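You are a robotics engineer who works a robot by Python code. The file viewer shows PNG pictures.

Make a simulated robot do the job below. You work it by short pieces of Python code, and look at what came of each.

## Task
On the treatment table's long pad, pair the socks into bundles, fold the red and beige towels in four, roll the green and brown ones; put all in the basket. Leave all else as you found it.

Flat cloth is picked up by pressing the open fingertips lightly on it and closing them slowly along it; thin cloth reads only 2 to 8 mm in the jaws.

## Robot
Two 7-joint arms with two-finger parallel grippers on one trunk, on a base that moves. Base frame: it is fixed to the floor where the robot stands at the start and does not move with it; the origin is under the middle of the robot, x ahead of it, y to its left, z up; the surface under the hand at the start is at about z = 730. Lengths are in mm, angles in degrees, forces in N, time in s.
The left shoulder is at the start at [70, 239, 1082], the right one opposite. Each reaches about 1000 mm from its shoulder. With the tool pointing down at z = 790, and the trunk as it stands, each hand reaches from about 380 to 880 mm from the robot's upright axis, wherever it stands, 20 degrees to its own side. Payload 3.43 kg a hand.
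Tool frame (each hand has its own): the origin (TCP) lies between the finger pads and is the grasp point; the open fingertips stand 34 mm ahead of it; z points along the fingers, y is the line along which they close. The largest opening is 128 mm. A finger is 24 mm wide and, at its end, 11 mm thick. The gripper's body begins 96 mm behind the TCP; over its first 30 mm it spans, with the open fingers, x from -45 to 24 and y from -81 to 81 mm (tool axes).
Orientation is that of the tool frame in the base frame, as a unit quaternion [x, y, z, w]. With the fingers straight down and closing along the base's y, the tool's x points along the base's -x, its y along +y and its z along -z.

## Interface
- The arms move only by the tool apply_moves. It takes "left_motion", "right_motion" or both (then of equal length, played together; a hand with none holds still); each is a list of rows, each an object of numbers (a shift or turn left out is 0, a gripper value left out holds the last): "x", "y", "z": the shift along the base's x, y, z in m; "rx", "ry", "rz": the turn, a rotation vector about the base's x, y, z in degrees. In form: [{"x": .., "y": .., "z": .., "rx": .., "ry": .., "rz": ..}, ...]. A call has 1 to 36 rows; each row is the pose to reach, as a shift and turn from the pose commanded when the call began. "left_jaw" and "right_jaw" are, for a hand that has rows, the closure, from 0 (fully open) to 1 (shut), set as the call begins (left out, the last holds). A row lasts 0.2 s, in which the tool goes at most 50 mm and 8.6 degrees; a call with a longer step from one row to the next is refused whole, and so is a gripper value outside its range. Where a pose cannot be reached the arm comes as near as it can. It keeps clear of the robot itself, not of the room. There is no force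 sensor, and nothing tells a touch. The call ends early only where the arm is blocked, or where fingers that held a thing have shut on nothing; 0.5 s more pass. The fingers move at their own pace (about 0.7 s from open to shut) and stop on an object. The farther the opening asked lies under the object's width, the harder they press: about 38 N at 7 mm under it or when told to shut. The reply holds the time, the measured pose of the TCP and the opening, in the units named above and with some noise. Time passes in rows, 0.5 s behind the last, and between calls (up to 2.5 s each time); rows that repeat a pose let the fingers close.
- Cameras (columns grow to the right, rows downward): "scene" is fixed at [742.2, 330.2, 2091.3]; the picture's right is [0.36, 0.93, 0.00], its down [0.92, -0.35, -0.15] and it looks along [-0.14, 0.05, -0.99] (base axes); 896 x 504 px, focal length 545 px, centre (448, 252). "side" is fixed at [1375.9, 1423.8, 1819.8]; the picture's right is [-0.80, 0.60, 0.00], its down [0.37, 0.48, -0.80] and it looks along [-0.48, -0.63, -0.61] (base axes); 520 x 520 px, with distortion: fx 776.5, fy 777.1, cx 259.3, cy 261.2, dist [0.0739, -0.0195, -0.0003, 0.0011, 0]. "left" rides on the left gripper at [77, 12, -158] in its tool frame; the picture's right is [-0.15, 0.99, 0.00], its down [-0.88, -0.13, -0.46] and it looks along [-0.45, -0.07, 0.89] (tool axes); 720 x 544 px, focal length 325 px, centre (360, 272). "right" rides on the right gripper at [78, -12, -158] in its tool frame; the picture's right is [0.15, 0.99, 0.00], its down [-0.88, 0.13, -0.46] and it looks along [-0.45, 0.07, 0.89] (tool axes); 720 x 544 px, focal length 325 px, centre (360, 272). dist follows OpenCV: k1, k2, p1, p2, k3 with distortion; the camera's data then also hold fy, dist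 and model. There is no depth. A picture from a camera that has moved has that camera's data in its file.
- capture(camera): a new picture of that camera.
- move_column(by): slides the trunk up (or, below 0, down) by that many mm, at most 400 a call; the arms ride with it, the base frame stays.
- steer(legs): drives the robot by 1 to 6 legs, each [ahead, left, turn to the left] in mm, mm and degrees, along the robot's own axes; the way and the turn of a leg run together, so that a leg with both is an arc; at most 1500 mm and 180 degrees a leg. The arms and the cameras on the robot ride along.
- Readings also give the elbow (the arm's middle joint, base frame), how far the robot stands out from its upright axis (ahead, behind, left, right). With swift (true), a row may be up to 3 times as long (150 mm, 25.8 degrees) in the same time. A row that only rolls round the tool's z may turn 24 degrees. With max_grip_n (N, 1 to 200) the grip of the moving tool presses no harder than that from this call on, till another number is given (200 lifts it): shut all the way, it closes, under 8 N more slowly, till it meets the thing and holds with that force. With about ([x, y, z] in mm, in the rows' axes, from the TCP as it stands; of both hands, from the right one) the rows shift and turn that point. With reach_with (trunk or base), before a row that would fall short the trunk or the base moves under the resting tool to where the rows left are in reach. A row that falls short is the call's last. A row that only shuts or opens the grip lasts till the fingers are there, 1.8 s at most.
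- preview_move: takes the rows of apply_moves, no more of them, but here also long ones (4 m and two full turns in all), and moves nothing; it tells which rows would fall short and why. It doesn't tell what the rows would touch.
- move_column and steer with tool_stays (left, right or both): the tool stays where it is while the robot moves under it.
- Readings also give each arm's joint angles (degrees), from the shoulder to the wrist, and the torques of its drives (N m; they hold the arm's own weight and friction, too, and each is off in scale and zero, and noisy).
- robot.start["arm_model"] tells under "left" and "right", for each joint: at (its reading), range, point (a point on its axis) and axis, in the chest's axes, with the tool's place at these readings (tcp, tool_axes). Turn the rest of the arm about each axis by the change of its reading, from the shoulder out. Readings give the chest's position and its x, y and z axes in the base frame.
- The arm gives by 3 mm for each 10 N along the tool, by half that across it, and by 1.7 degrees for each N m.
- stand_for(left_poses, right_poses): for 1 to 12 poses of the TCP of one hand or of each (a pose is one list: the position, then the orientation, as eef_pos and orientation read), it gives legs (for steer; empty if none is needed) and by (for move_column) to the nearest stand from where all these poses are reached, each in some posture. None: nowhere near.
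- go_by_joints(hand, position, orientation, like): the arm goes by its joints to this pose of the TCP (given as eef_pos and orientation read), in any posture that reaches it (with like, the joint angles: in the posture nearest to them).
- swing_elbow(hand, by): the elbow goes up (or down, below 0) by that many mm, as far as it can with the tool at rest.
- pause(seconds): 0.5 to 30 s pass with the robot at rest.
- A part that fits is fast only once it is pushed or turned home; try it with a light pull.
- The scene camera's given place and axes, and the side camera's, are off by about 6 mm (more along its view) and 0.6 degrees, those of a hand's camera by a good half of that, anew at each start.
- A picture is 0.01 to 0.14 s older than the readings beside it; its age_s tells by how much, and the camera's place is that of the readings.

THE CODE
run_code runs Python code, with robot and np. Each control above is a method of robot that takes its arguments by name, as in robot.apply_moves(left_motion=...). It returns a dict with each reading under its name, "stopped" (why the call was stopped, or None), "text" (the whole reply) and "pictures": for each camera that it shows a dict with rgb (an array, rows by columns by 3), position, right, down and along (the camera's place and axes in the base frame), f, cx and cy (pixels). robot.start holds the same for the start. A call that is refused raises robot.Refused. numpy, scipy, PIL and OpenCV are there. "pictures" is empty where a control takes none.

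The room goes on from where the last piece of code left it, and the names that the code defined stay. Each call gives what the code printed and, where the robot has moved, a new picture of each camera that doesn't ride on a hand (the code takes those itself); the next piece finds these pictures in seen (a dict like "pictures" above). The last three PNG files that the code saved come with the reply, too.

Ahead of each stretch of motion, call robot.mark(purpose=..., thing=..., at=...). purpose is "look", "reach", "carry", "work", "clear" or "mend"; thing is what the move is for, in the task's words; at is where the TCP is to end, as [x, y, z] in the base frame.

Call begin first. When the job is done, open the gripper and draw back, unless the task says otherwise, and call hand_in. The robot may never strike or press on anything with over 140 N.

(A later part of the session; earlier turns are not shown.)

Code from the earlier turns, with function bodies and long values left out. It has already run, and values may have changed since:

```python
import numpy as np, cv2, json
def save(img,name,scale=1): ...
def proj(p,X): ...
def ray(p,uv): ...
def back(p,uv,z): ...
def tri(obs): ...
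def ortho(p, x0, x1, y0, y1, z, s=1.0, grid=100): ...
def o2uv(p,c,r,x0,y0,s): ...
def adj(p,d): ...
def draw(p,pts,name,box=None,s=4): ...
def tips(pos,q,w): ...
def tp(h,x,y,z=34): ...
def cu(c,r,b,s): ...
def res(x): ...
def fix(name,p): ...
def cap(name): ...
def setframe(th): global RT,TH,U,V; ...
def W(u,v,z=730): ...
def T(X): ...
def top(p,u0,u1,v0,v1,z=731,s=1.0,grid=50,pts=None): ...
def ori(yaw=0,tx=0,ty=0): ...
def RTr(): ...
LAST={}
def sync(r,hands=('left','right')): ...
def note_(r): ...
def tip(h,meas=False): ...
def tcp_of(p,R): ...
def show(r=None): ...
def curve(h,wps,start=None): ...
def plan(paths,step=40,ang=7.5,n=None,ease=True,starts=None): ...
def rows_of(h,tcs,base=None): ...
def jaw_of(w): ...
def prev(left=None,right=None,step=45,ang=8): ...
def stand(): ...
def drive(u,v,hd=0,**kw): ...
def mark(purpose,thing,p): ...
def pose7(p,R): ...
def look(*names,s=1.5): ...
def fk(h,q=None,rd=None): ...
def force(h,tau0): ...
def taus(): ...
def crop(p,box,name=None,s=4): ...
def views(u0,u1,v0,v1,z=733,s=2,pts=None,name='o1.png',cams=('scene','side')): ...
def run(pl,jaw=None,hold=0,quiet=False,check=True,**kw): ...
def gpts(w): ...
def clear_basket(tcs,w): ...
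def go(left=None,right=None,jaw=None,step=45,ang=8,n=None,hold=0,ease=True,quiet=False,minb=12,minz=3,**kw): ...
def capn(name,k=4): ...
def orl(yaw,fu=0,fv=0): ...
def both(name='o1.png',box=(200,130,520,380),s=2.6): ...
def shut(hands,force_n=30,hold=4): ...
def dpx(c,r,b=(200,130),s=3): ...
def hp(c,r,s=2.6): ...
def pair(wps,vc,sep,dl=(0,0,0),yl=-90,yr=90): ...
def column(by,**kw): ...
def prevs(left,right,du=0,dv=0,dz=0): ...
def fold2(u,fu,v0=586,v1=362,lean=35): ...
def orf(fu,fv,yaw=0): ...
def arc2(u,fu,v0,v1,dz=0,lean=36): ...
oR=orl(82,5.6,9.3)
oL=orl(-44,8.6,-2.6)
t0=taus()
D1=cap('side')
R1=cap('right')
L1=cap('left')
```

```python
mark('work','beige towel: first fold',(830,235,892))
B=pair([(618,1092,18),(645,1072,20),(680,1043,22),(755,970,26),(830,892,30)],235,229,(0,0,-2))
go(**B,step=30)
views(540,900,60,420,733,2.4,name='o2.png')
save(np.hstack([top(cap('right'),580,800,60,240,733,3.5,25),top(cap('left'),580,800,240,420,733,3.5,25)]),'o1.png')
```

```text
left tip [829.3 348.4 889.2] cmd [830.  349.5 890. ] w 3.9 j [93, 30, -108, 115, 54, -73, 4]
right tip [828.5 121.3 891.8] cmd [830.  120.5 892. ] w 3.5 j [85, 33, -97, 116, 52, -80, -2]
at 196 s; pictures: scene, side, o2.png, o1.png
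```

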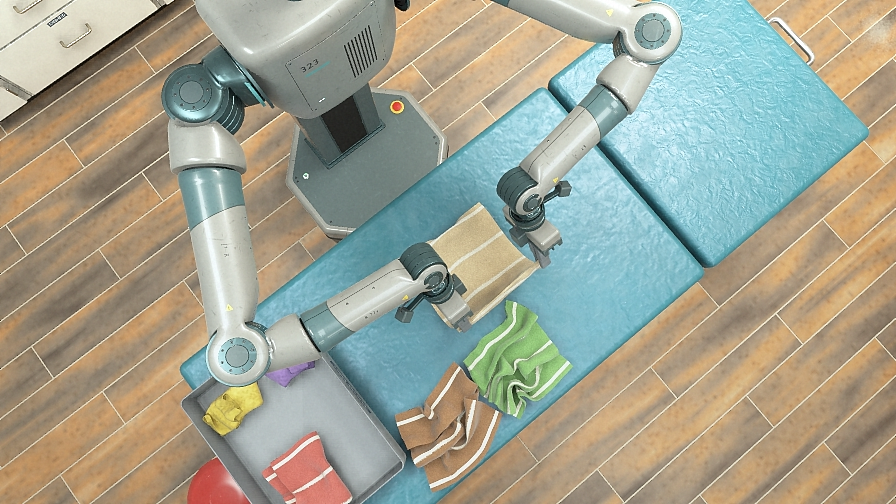

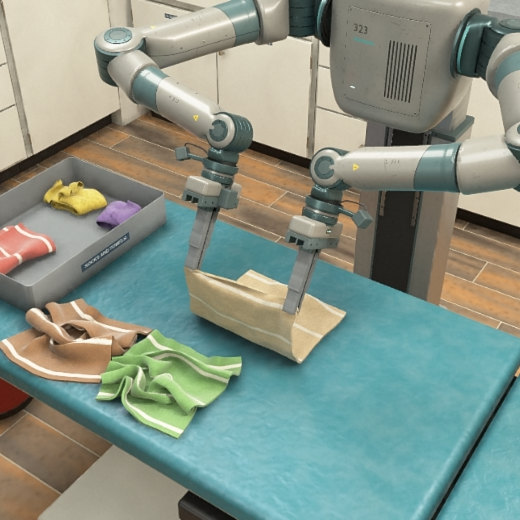

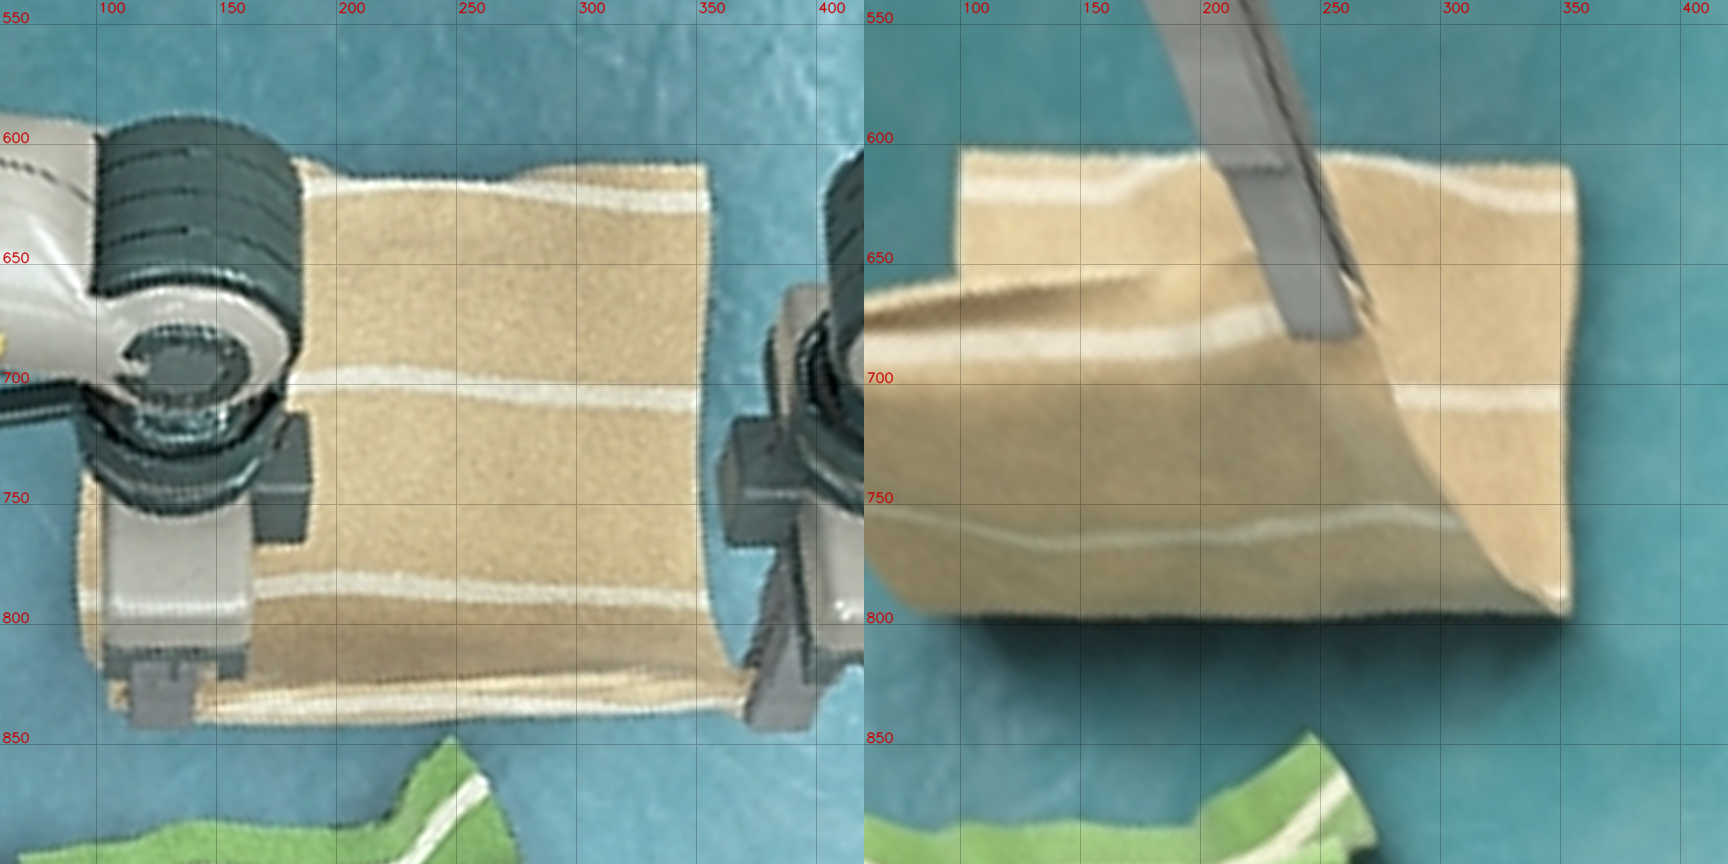

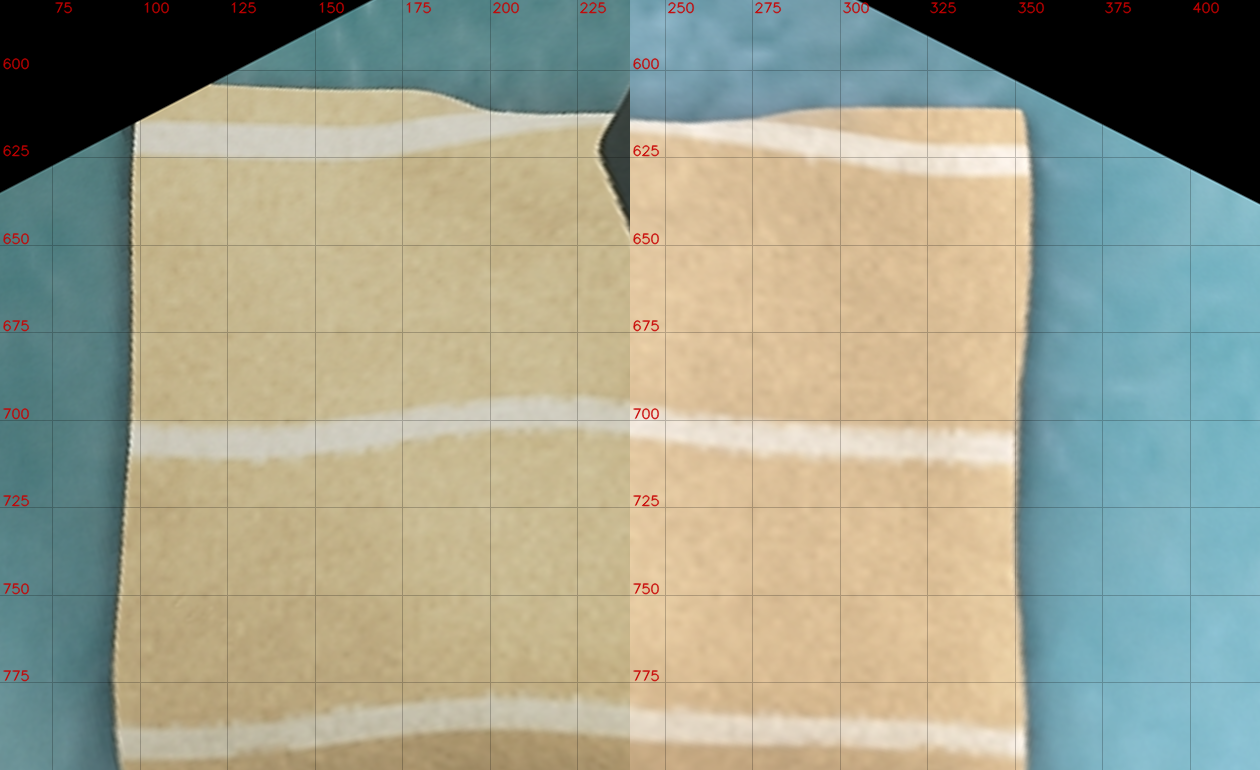

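```python
go(**pair([(864,888,30)],235,228,(0,0,-2)),n=3)
views(540,900,60,420,733,2.4,name='o2.png')
```

```text
left tip [863.2 348.6 885.1] cmd [864. 349. 886.] w 3.9 j [93, 29, -108, 108, 56, -70, -1]
right tip [862.4 121.6 887.5] cmd [864. 121. 888.] w 3.5 j [85, 32, -97, 109, 53, -78, -6]
at 197 s; pictures: scene, side, o2.png
```

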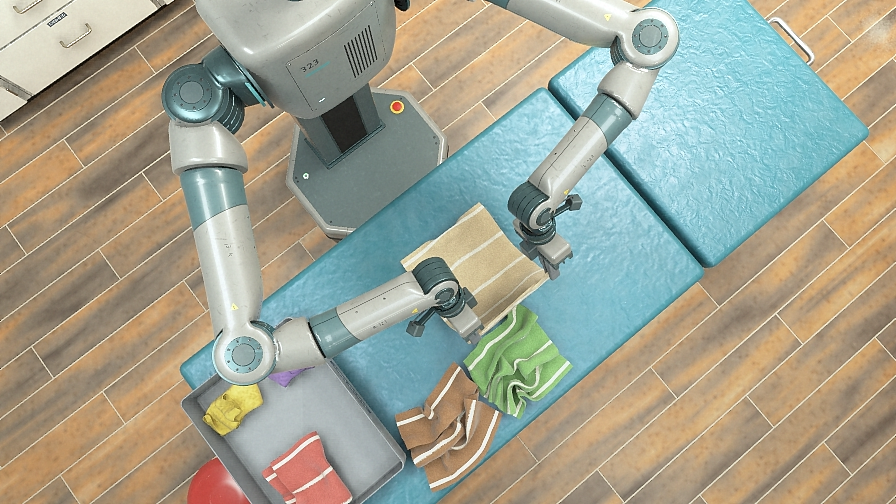

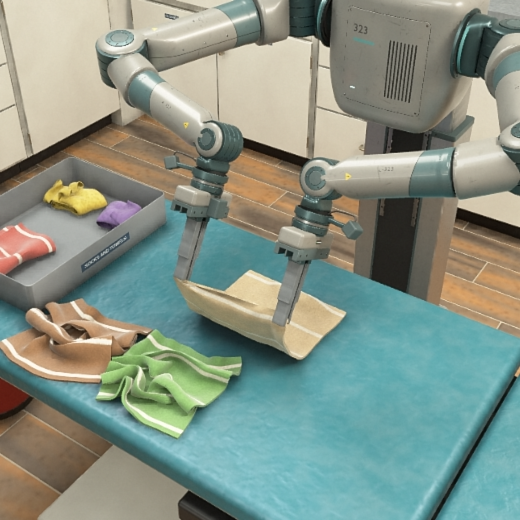

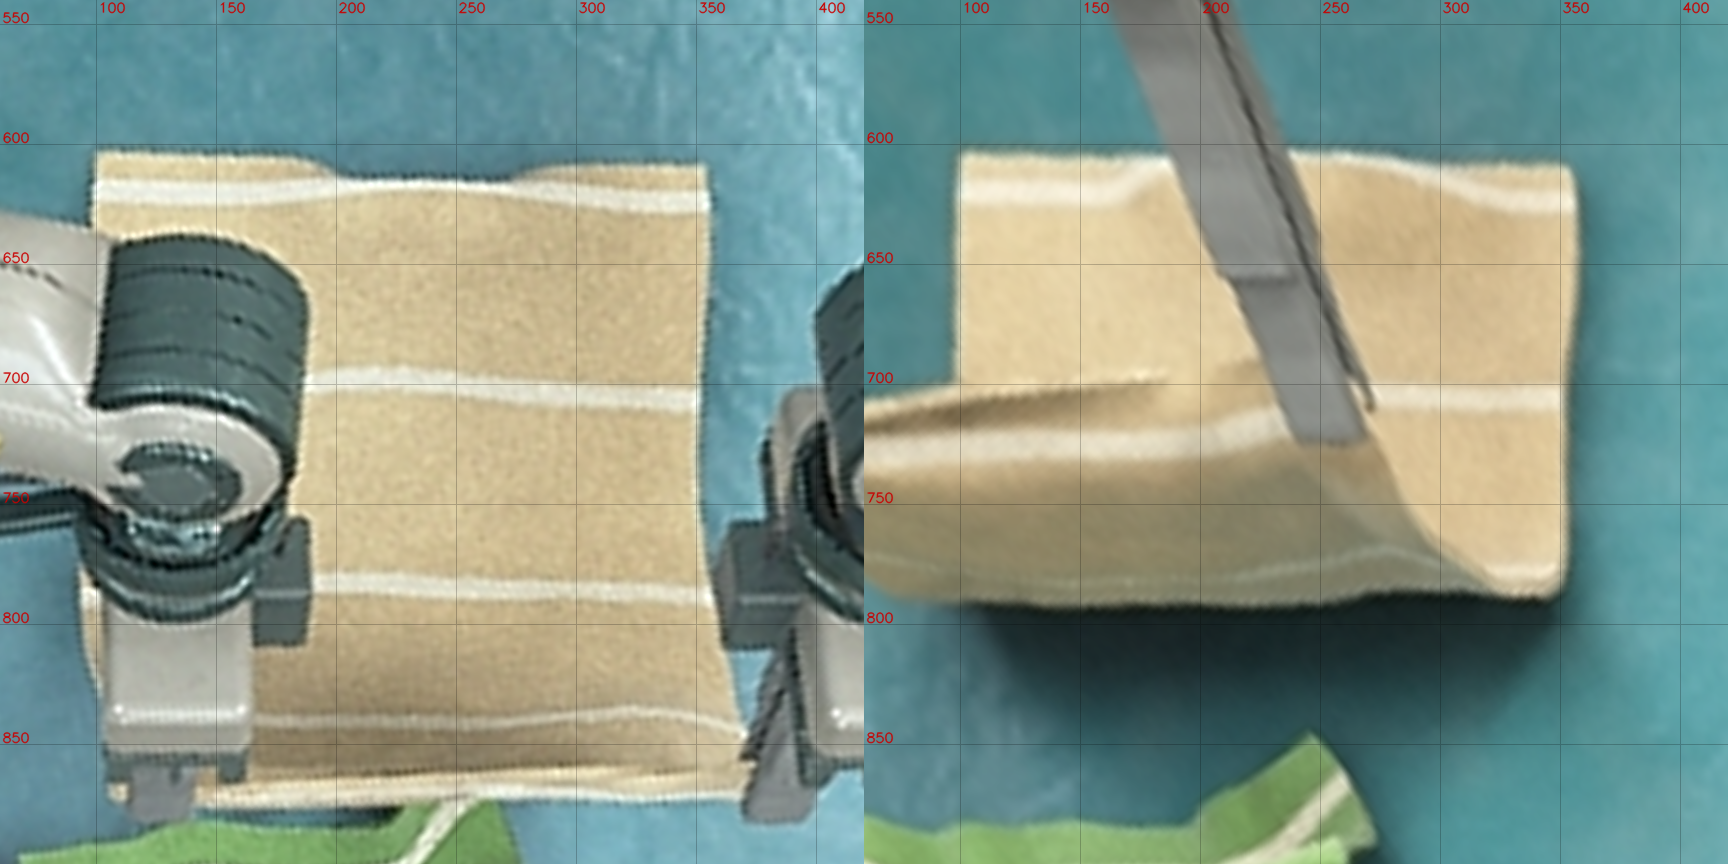

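```python
go(**pair([(908,892,32)],235,228,(0,0,-2)),n=3)
views(540,900,60,420,733,2.4,name='o2.png')
```

```text
left tip [907.5 348.6 889.2] cmd [908. 349. 890.] w 3.9 j [93, 27, -108, 101, 56, -67, -5]
right tip [906.7 121.7 891.2] cmd [908. 121. 892.] w 3.5 j [85, 30, -96, 102, 52, -74, -10]
at 199 s; pictures: scene, side, o2.png
```

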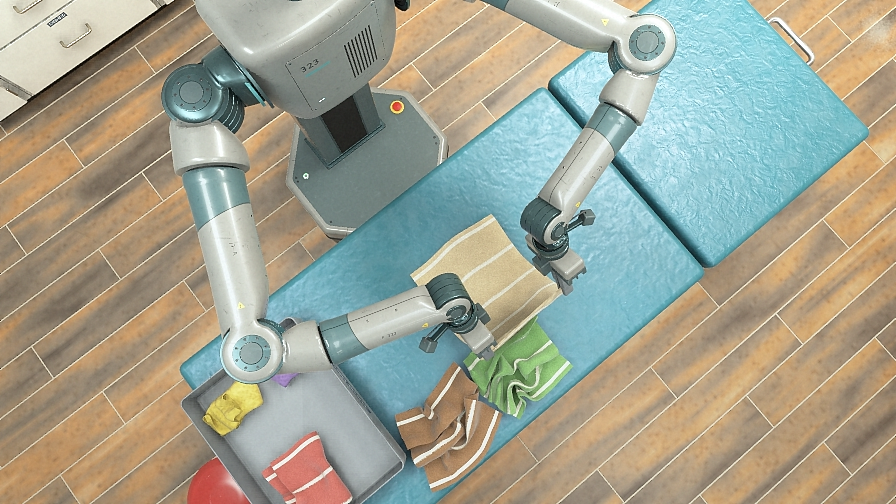

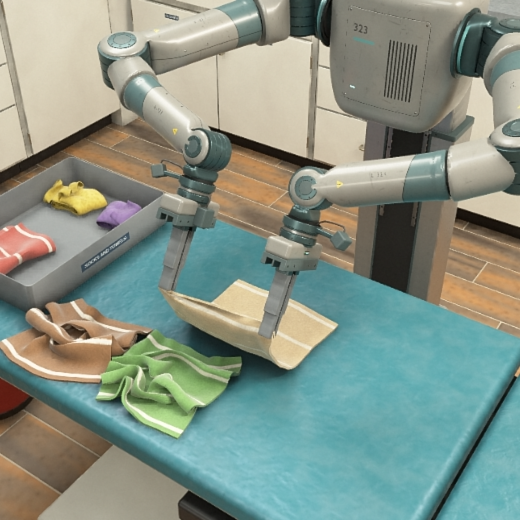

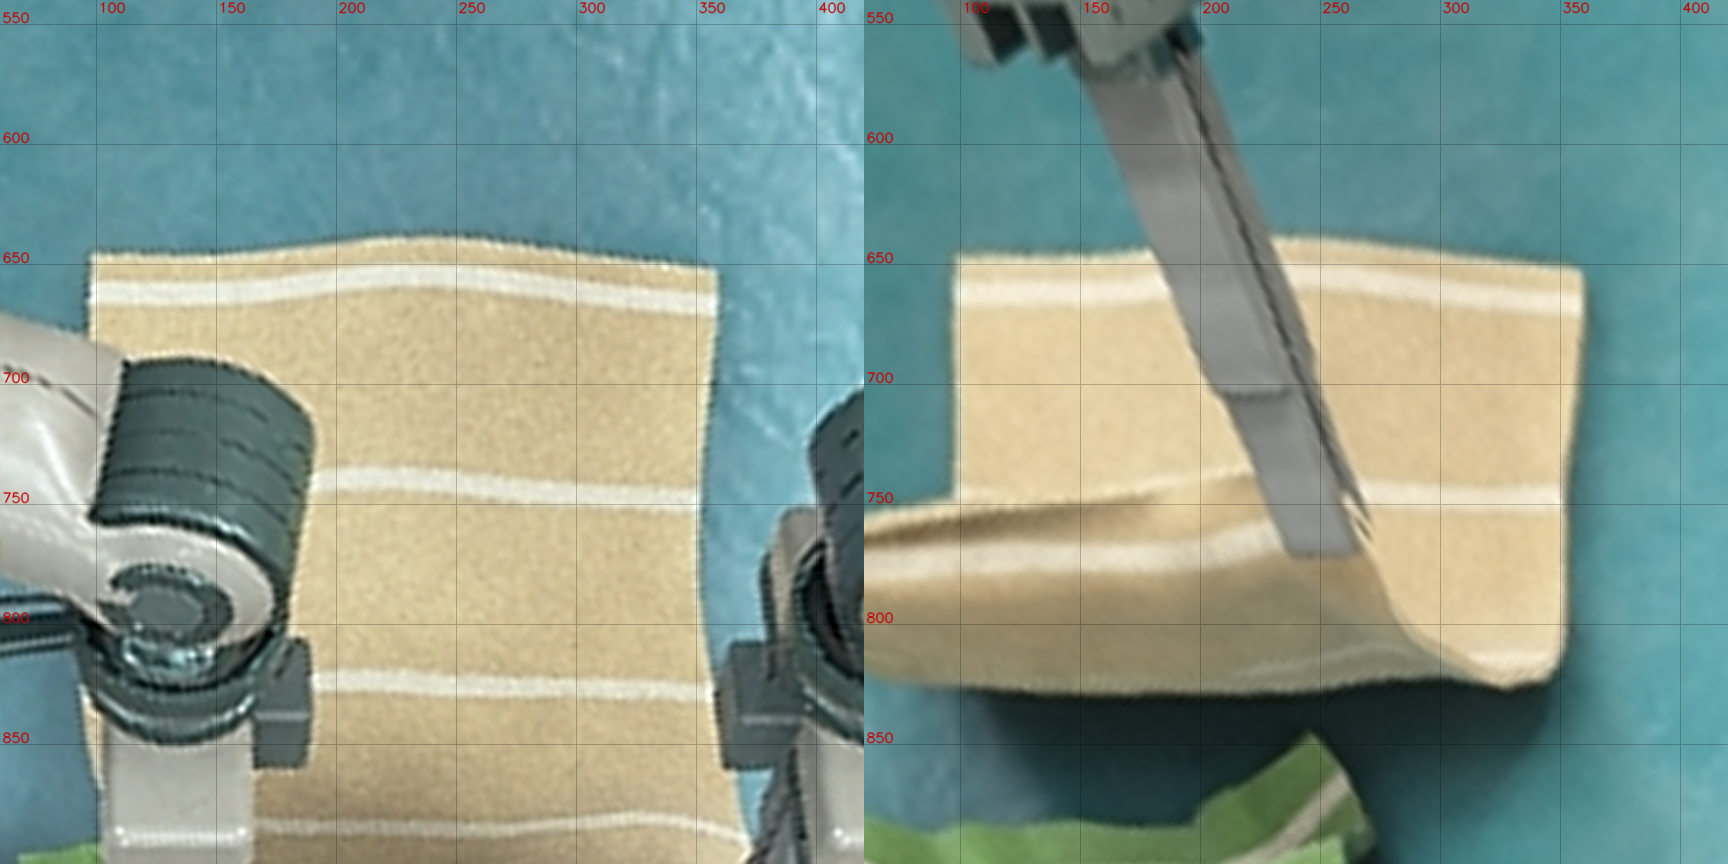

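```python
mark('work','beige towel: first fold',(673,228,748))
go(right=[((840,118,897),orl(90,34)),((775,115,872),orl(90,40)),((722,114,828),orl(90,45)),((686,113,782),orl(90,47)),((669,113,749),orl(89,48))],
   left=[((843,347,895),orl(-90,34)),((779,344,871),orl(-90,40)),((727,343,827),orl(-90,45)),((692,342,782),orl(-90,47)),((675,342,749),orl(-91,48))],step=30)
both()
mark('clear','beige towel',(660,300,830))
pl_,_=tip('left'); pr_,_=tip('right')
go(left=[(pl_+[0,0,1],None)],right=[(pr_+[0,0,1],None)],n=1,jaw={'left':18,'right':18},quiet=True)
go(left=[(pl_+[-32,0,6],None),((640,360,800),orl(-70,30)),((675,400,830),orl(-40,14))],right=[(pr_+[-32,0,6],None),((640,113,800),orl(70,30)),((700,110,835),orl(40,12))],step=35)
views(560,900,60,420,737,2.4,name='o2.png')
```

```text
left tip [674.1 341.6 748.9] cmd [675. 342. 749.] w 3.9 j [70, 23, -127, 131, 4, -100, 33]
right tip [667.8 113.4 749.6] cmd [669. 113. 749.] w 3.5 j [61, 31, -117, 133, -2, -100, 24]
left tip [674.9 400.2 830. ] cmd [675. 400. 830.] w 17.9 j [74, 42, -92, 130, 58, -88, 50]
right tip [699.3 110.3 835.2] cmd [700. 110. 835.] w 18.3 j [65, 35, -78, 124, 59, -98, 44]
at 205 s; pictures: scene, side, o1.png, o2.png
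```

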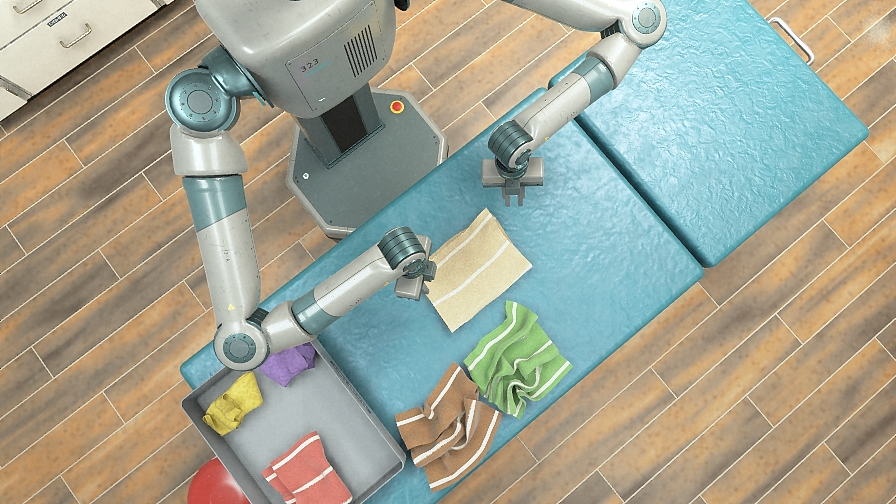

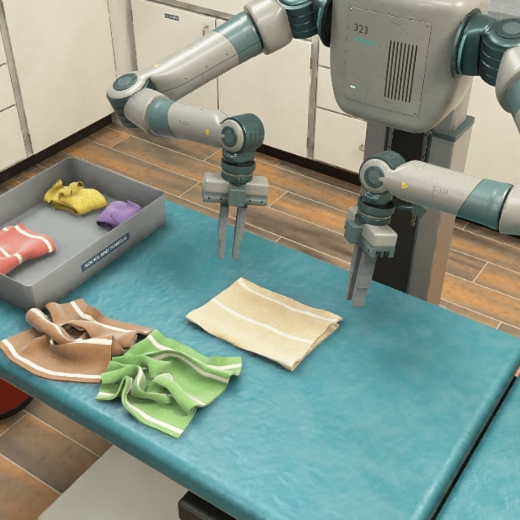

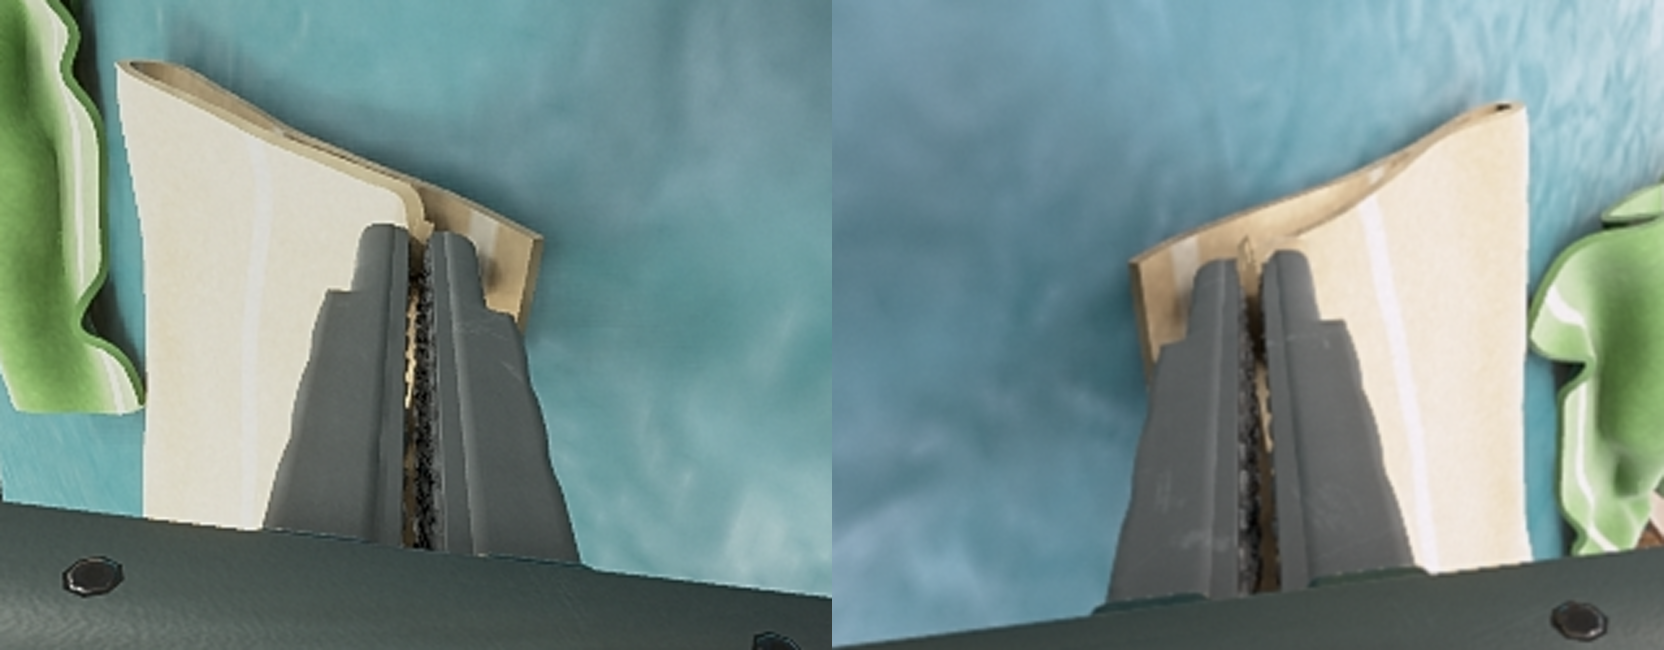

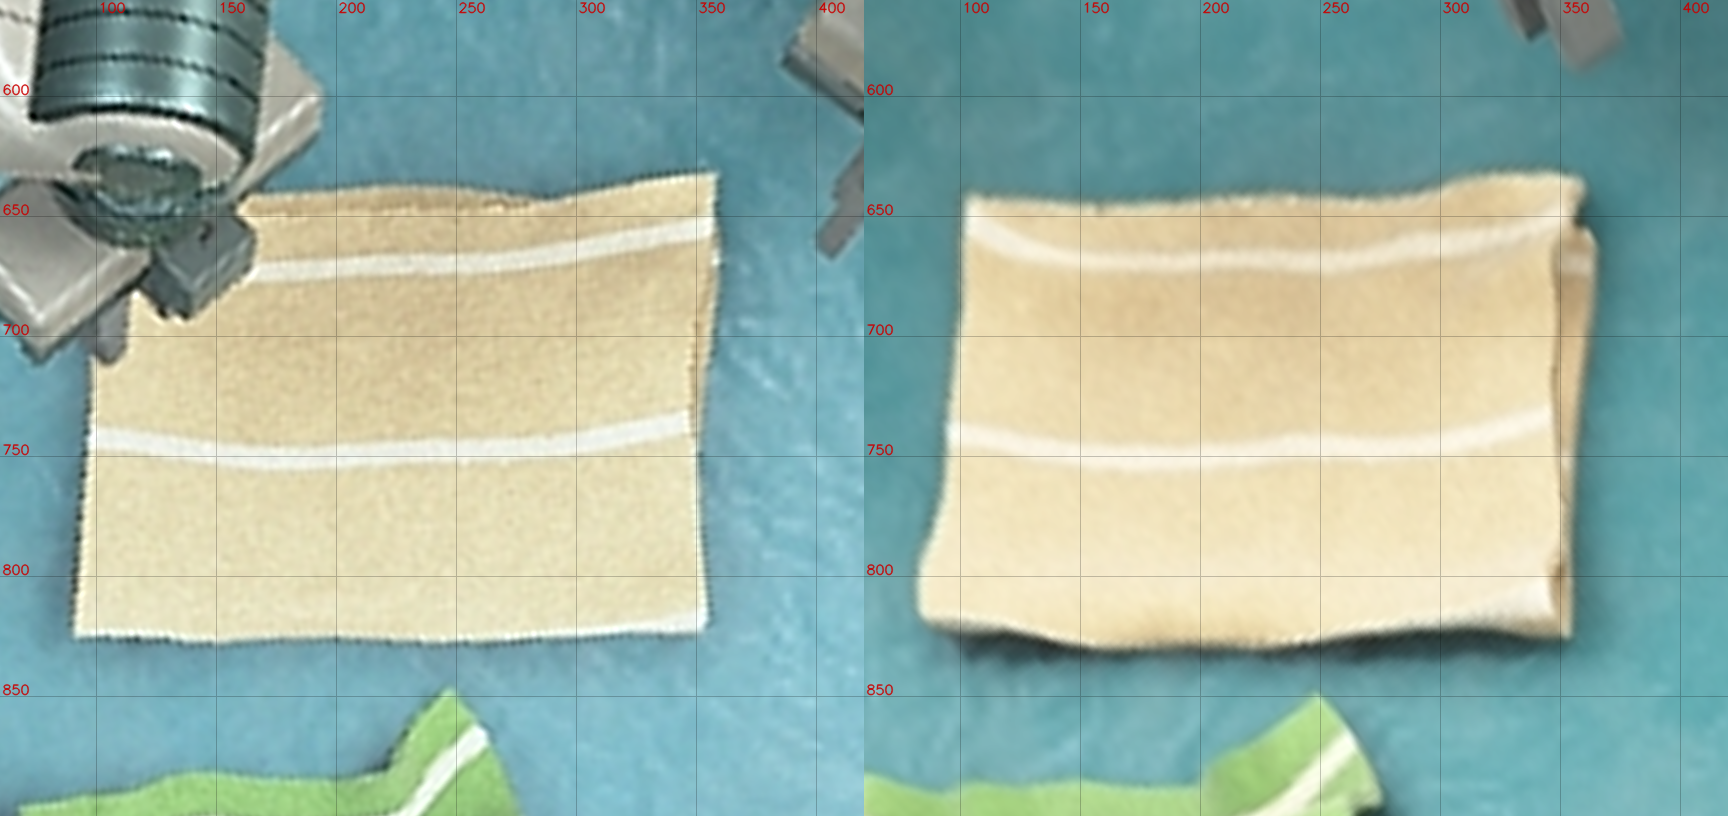

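```python
mark('reach','beige towel side edge',(742,343,733))
sync(LAST)
go(left=[((676,375,812),orf(16,-5,-15)),((681,348,780),orf(18,-7)),((682,345,752),None)],
   right=[((780,200,830),orf(3,0,12)),((802,328,785),orf(0,-7)),((802,341,752),None)],jaw={'left':44,'right':44},quiet=True)
t0=taus()
go(left=[((682,345,733.6),None)],right=[((802,341,730.3),None)],n=2)
for h in t0: print(h,force(h,t0[h])[0])
both('o2.png')
go(left=[((682,335,733.6),None)],right=[((802,331,730.3),None)],n=2,hold=4,jaw={'left':0,'right':0},max_grip_n=30)
both()
views(600,880,60,420,737,2.4,name='o3.png')
```

```text
left tip [681.6 345.5 736.6] cmd [682.  345.  733.6] w 43.7 j [57, 37, -88, 124, 40, -82, 88]
right tip [802.6 341.1 733.5] cmd [802.  341.  730.3] w 44.5 j [64, -7, -80, 58, 58, -94, 64]
left [0.8 1.5 5.8]
right [-1.2 -2.2 10.6]
left tip [682.7 334.4 737.4] cmd [682.  335.  733.6] w 6.2 j [57, 36, -88, 123, 40, -82, 89]
right tip [801.7 331.  734.4] cmd [802.  331.  730.3] w 7.0 j [64, -6, -80, 60, 58, -94, 64]
at 211 s; pictures: scene, side, o2.png, o1.png, o3.png
```

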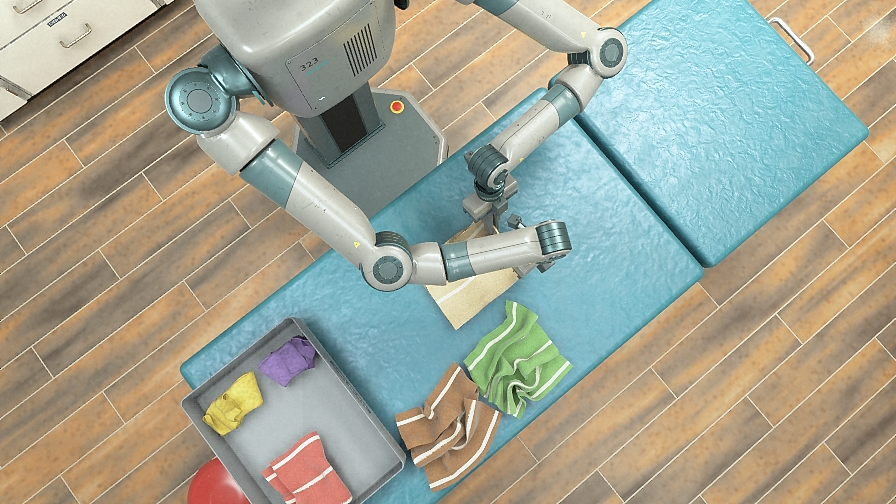

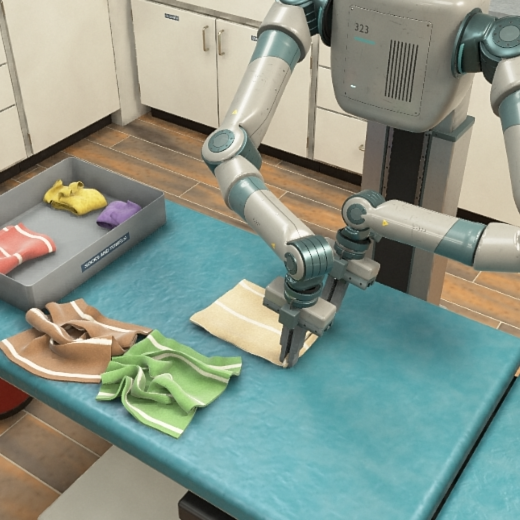

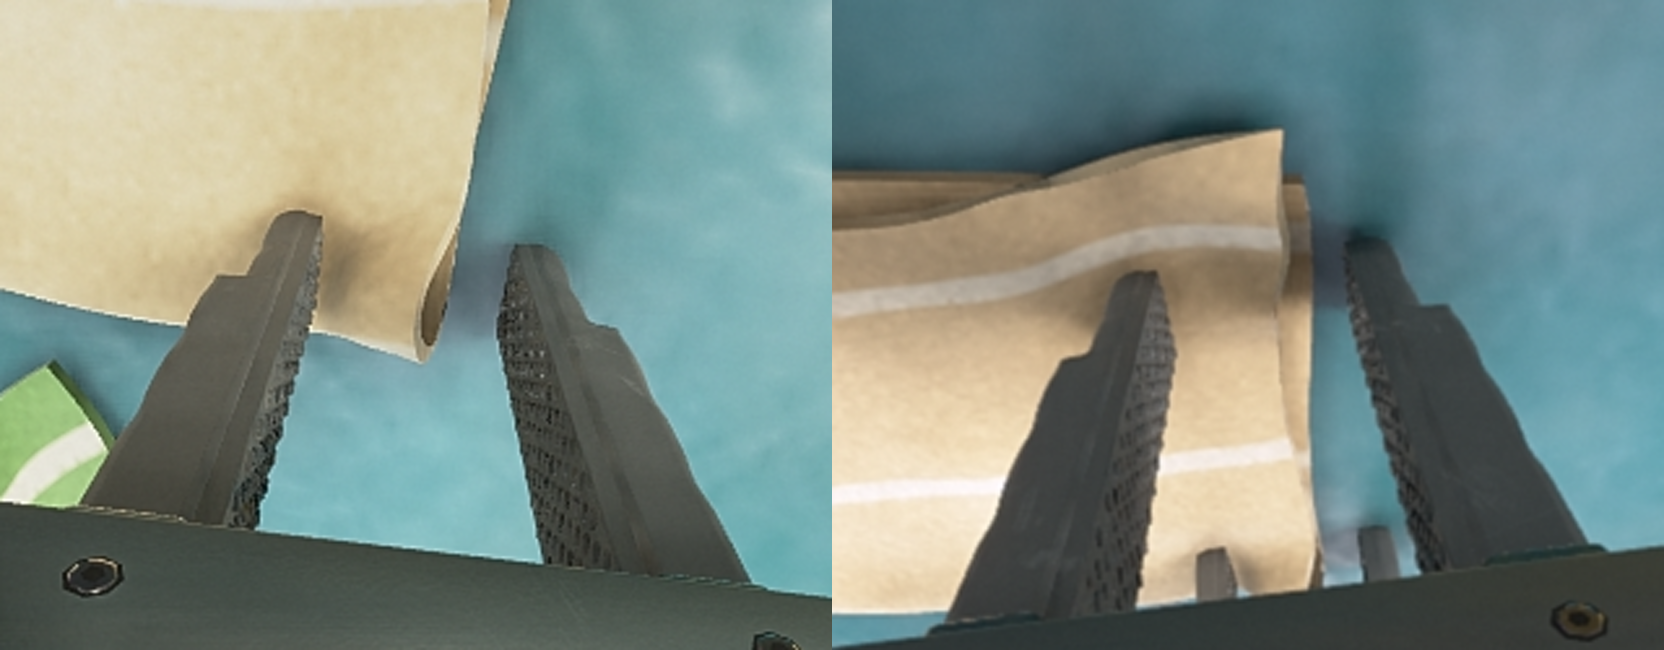

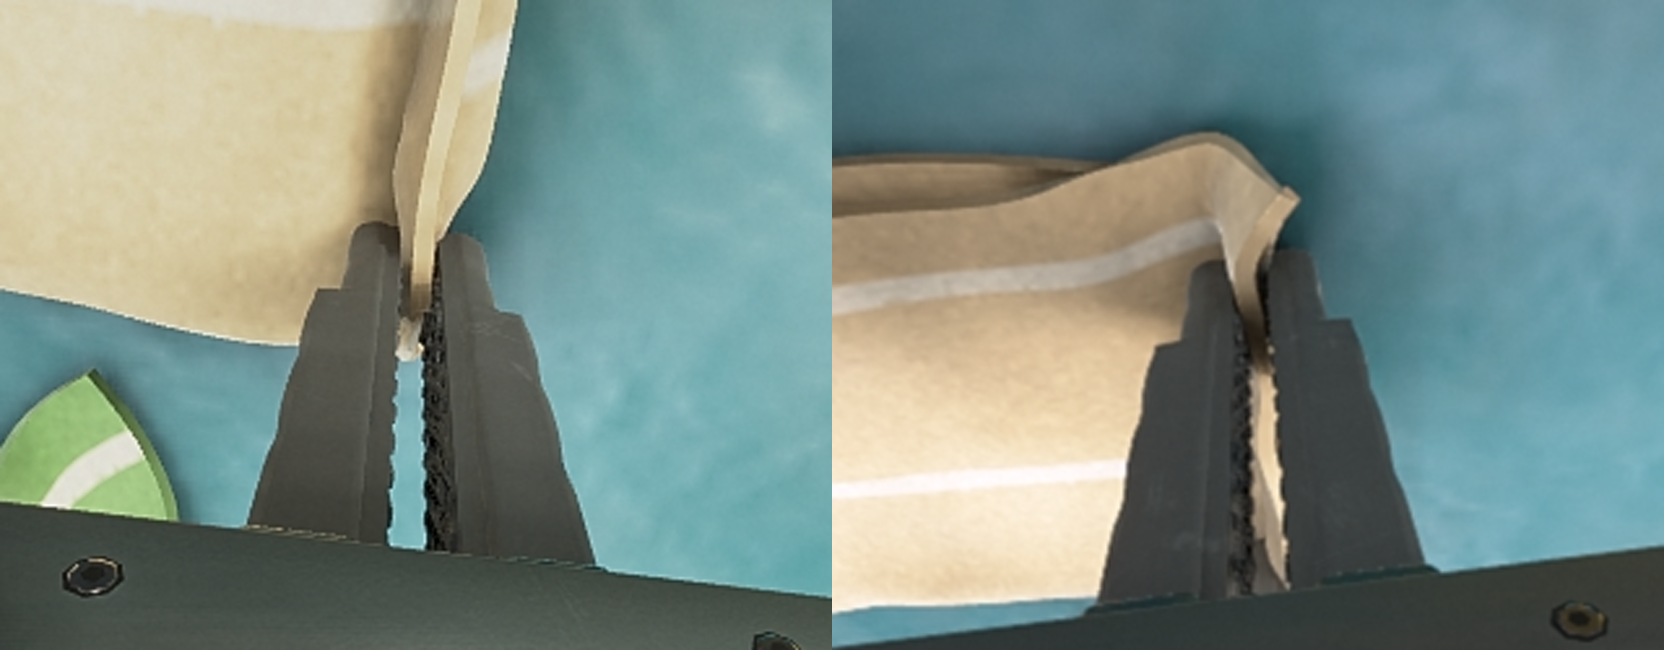

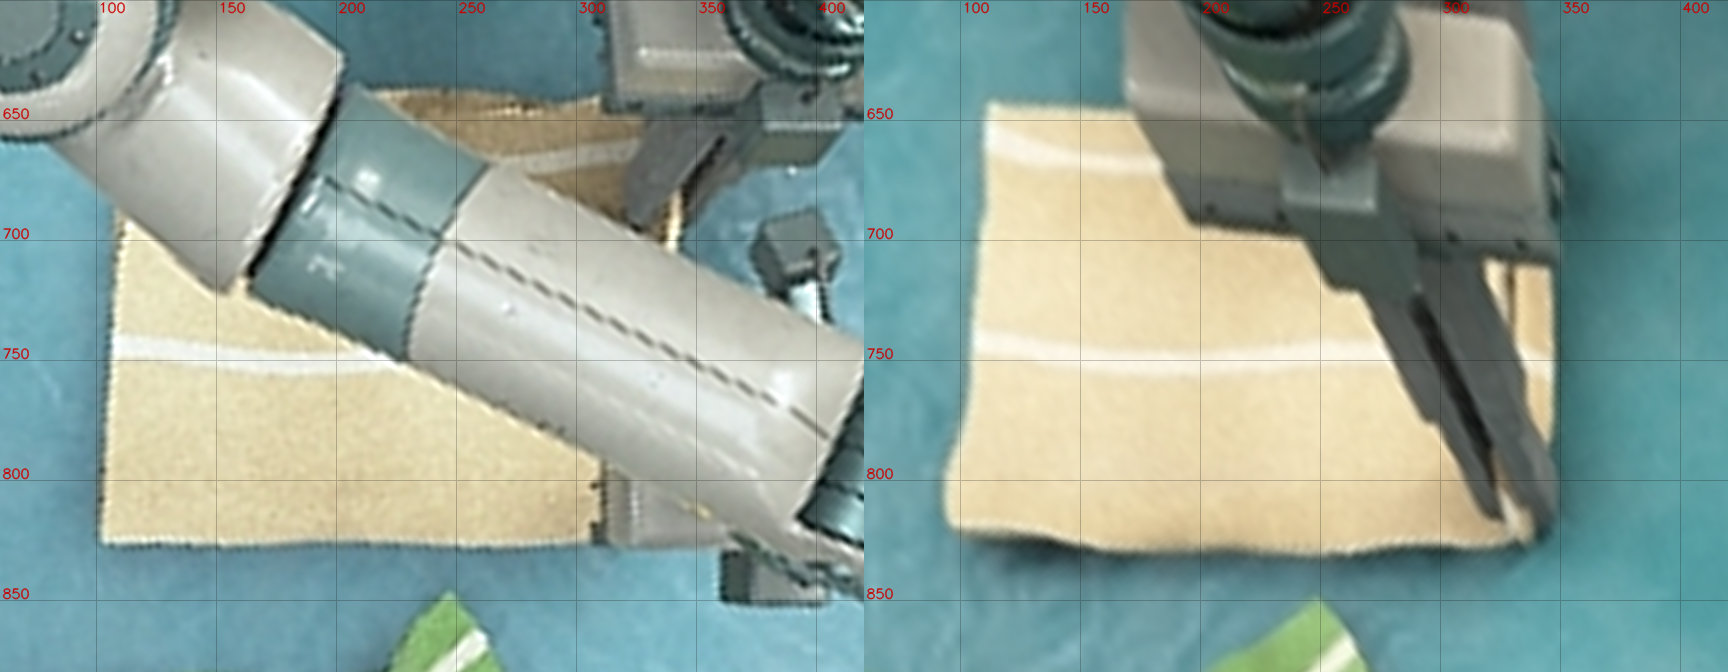

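```python
mark('work','beige towel: second fold',(742,133,752))
go(left=arc2(682,18,335,137,1,34),right=arc2(802,0,331,130,-1,36),step=28,ang=6)
both()
views(600,880,40,340,740,2.7,name='o2.png')
```

```text
left tip [682.8 135.5 755.9] cmd [682. 137. 754.] w 5.9 j [77, -20, -116, 76, 70, -103, 97]
right tip [801.7 128.6 751.4] cmd [802. 130. 752.] w 6.6 j [45, 34, -53, 87, 83, -72, 36]
at 214 s; pictures: scene, side, o1.png, o2.png
```

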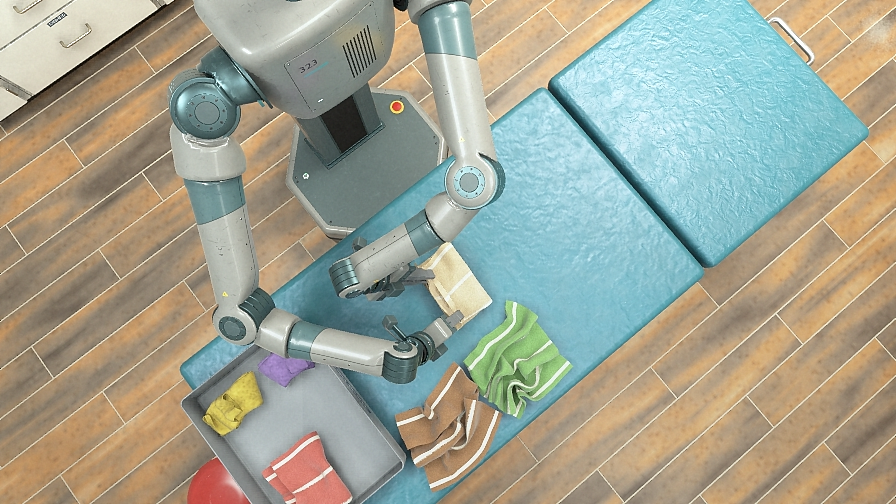

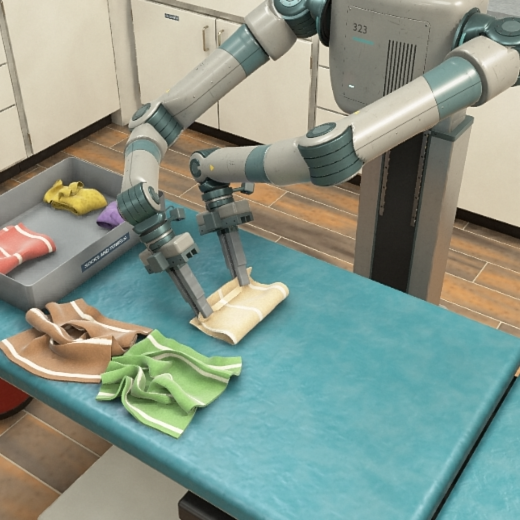

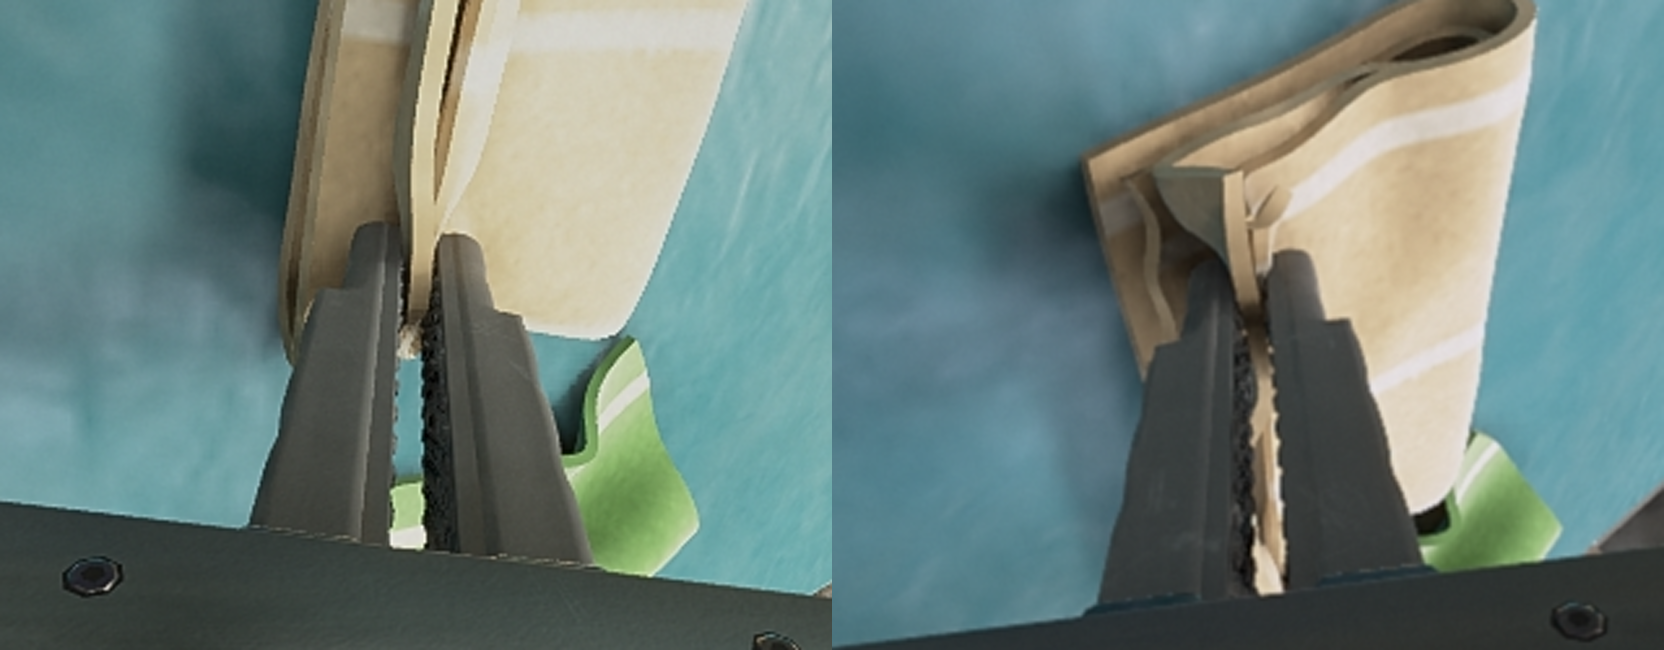

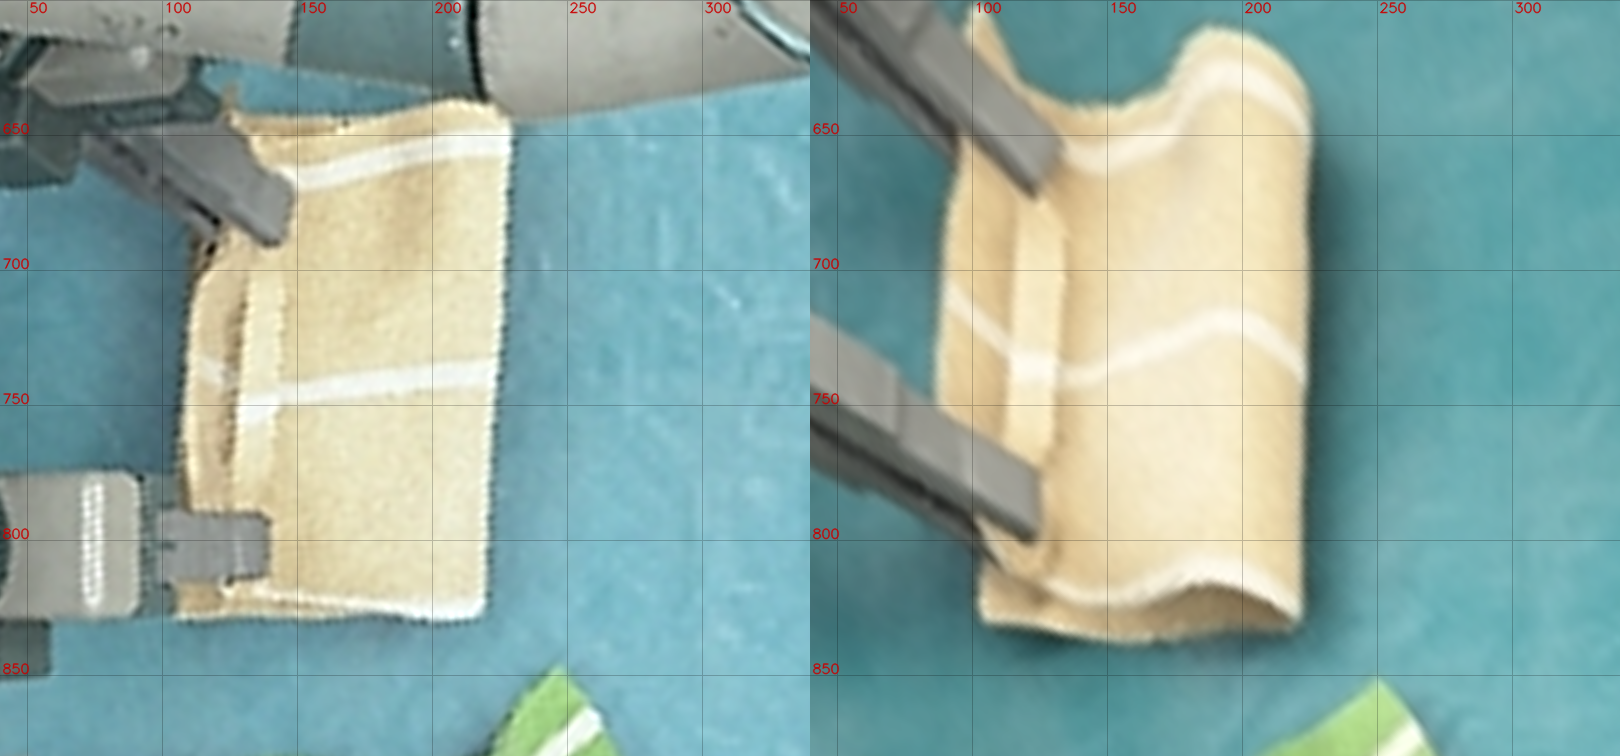

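```python
mark('clear','beige towel',(700,90,810))
pl_,_=tip('left'); pr_,_=tip('right')
go(left=[(pl_+[0,0,1],None)],right=[(pr_+[0,0,1],None)],n=1,jaw={'left':26,'right':26},quiet=True)
go(left=[((682,118,751),orf(18,23)),((682,84,750),orf(18,12)),((678,82,790),orf(16,3)),((660,240,850),orf(10,0)),((650,450,850),orf(0,0))],
   right=[((802,110,750),orf(0,26)),((802,78,751),orf(0,18)),((802,58,790),orf(0,12)),((760,30,835),orf(4,5,30)),((670,60,830),orf(10,0,75))],step=40)
views(600,880,20,320,742,2.7,name='o2.png')
pp=look('right')
crop(cap('side'),(160,230,330,380),'d.png',6);
```

```text
left tip [650.2 449.9 850.3] cmd [650. 450. 850.] w 25.7 j [85, 47, -99, 126, 79, -82, 79]
right tip [670.7  60.2 829.5] cmd [670.  60. 830.] w 25.7 j [62, 42, -76, 129, 60, -97, 6]
at 220 s; pictures: scene, side, o2.png, right.png, d.png
```

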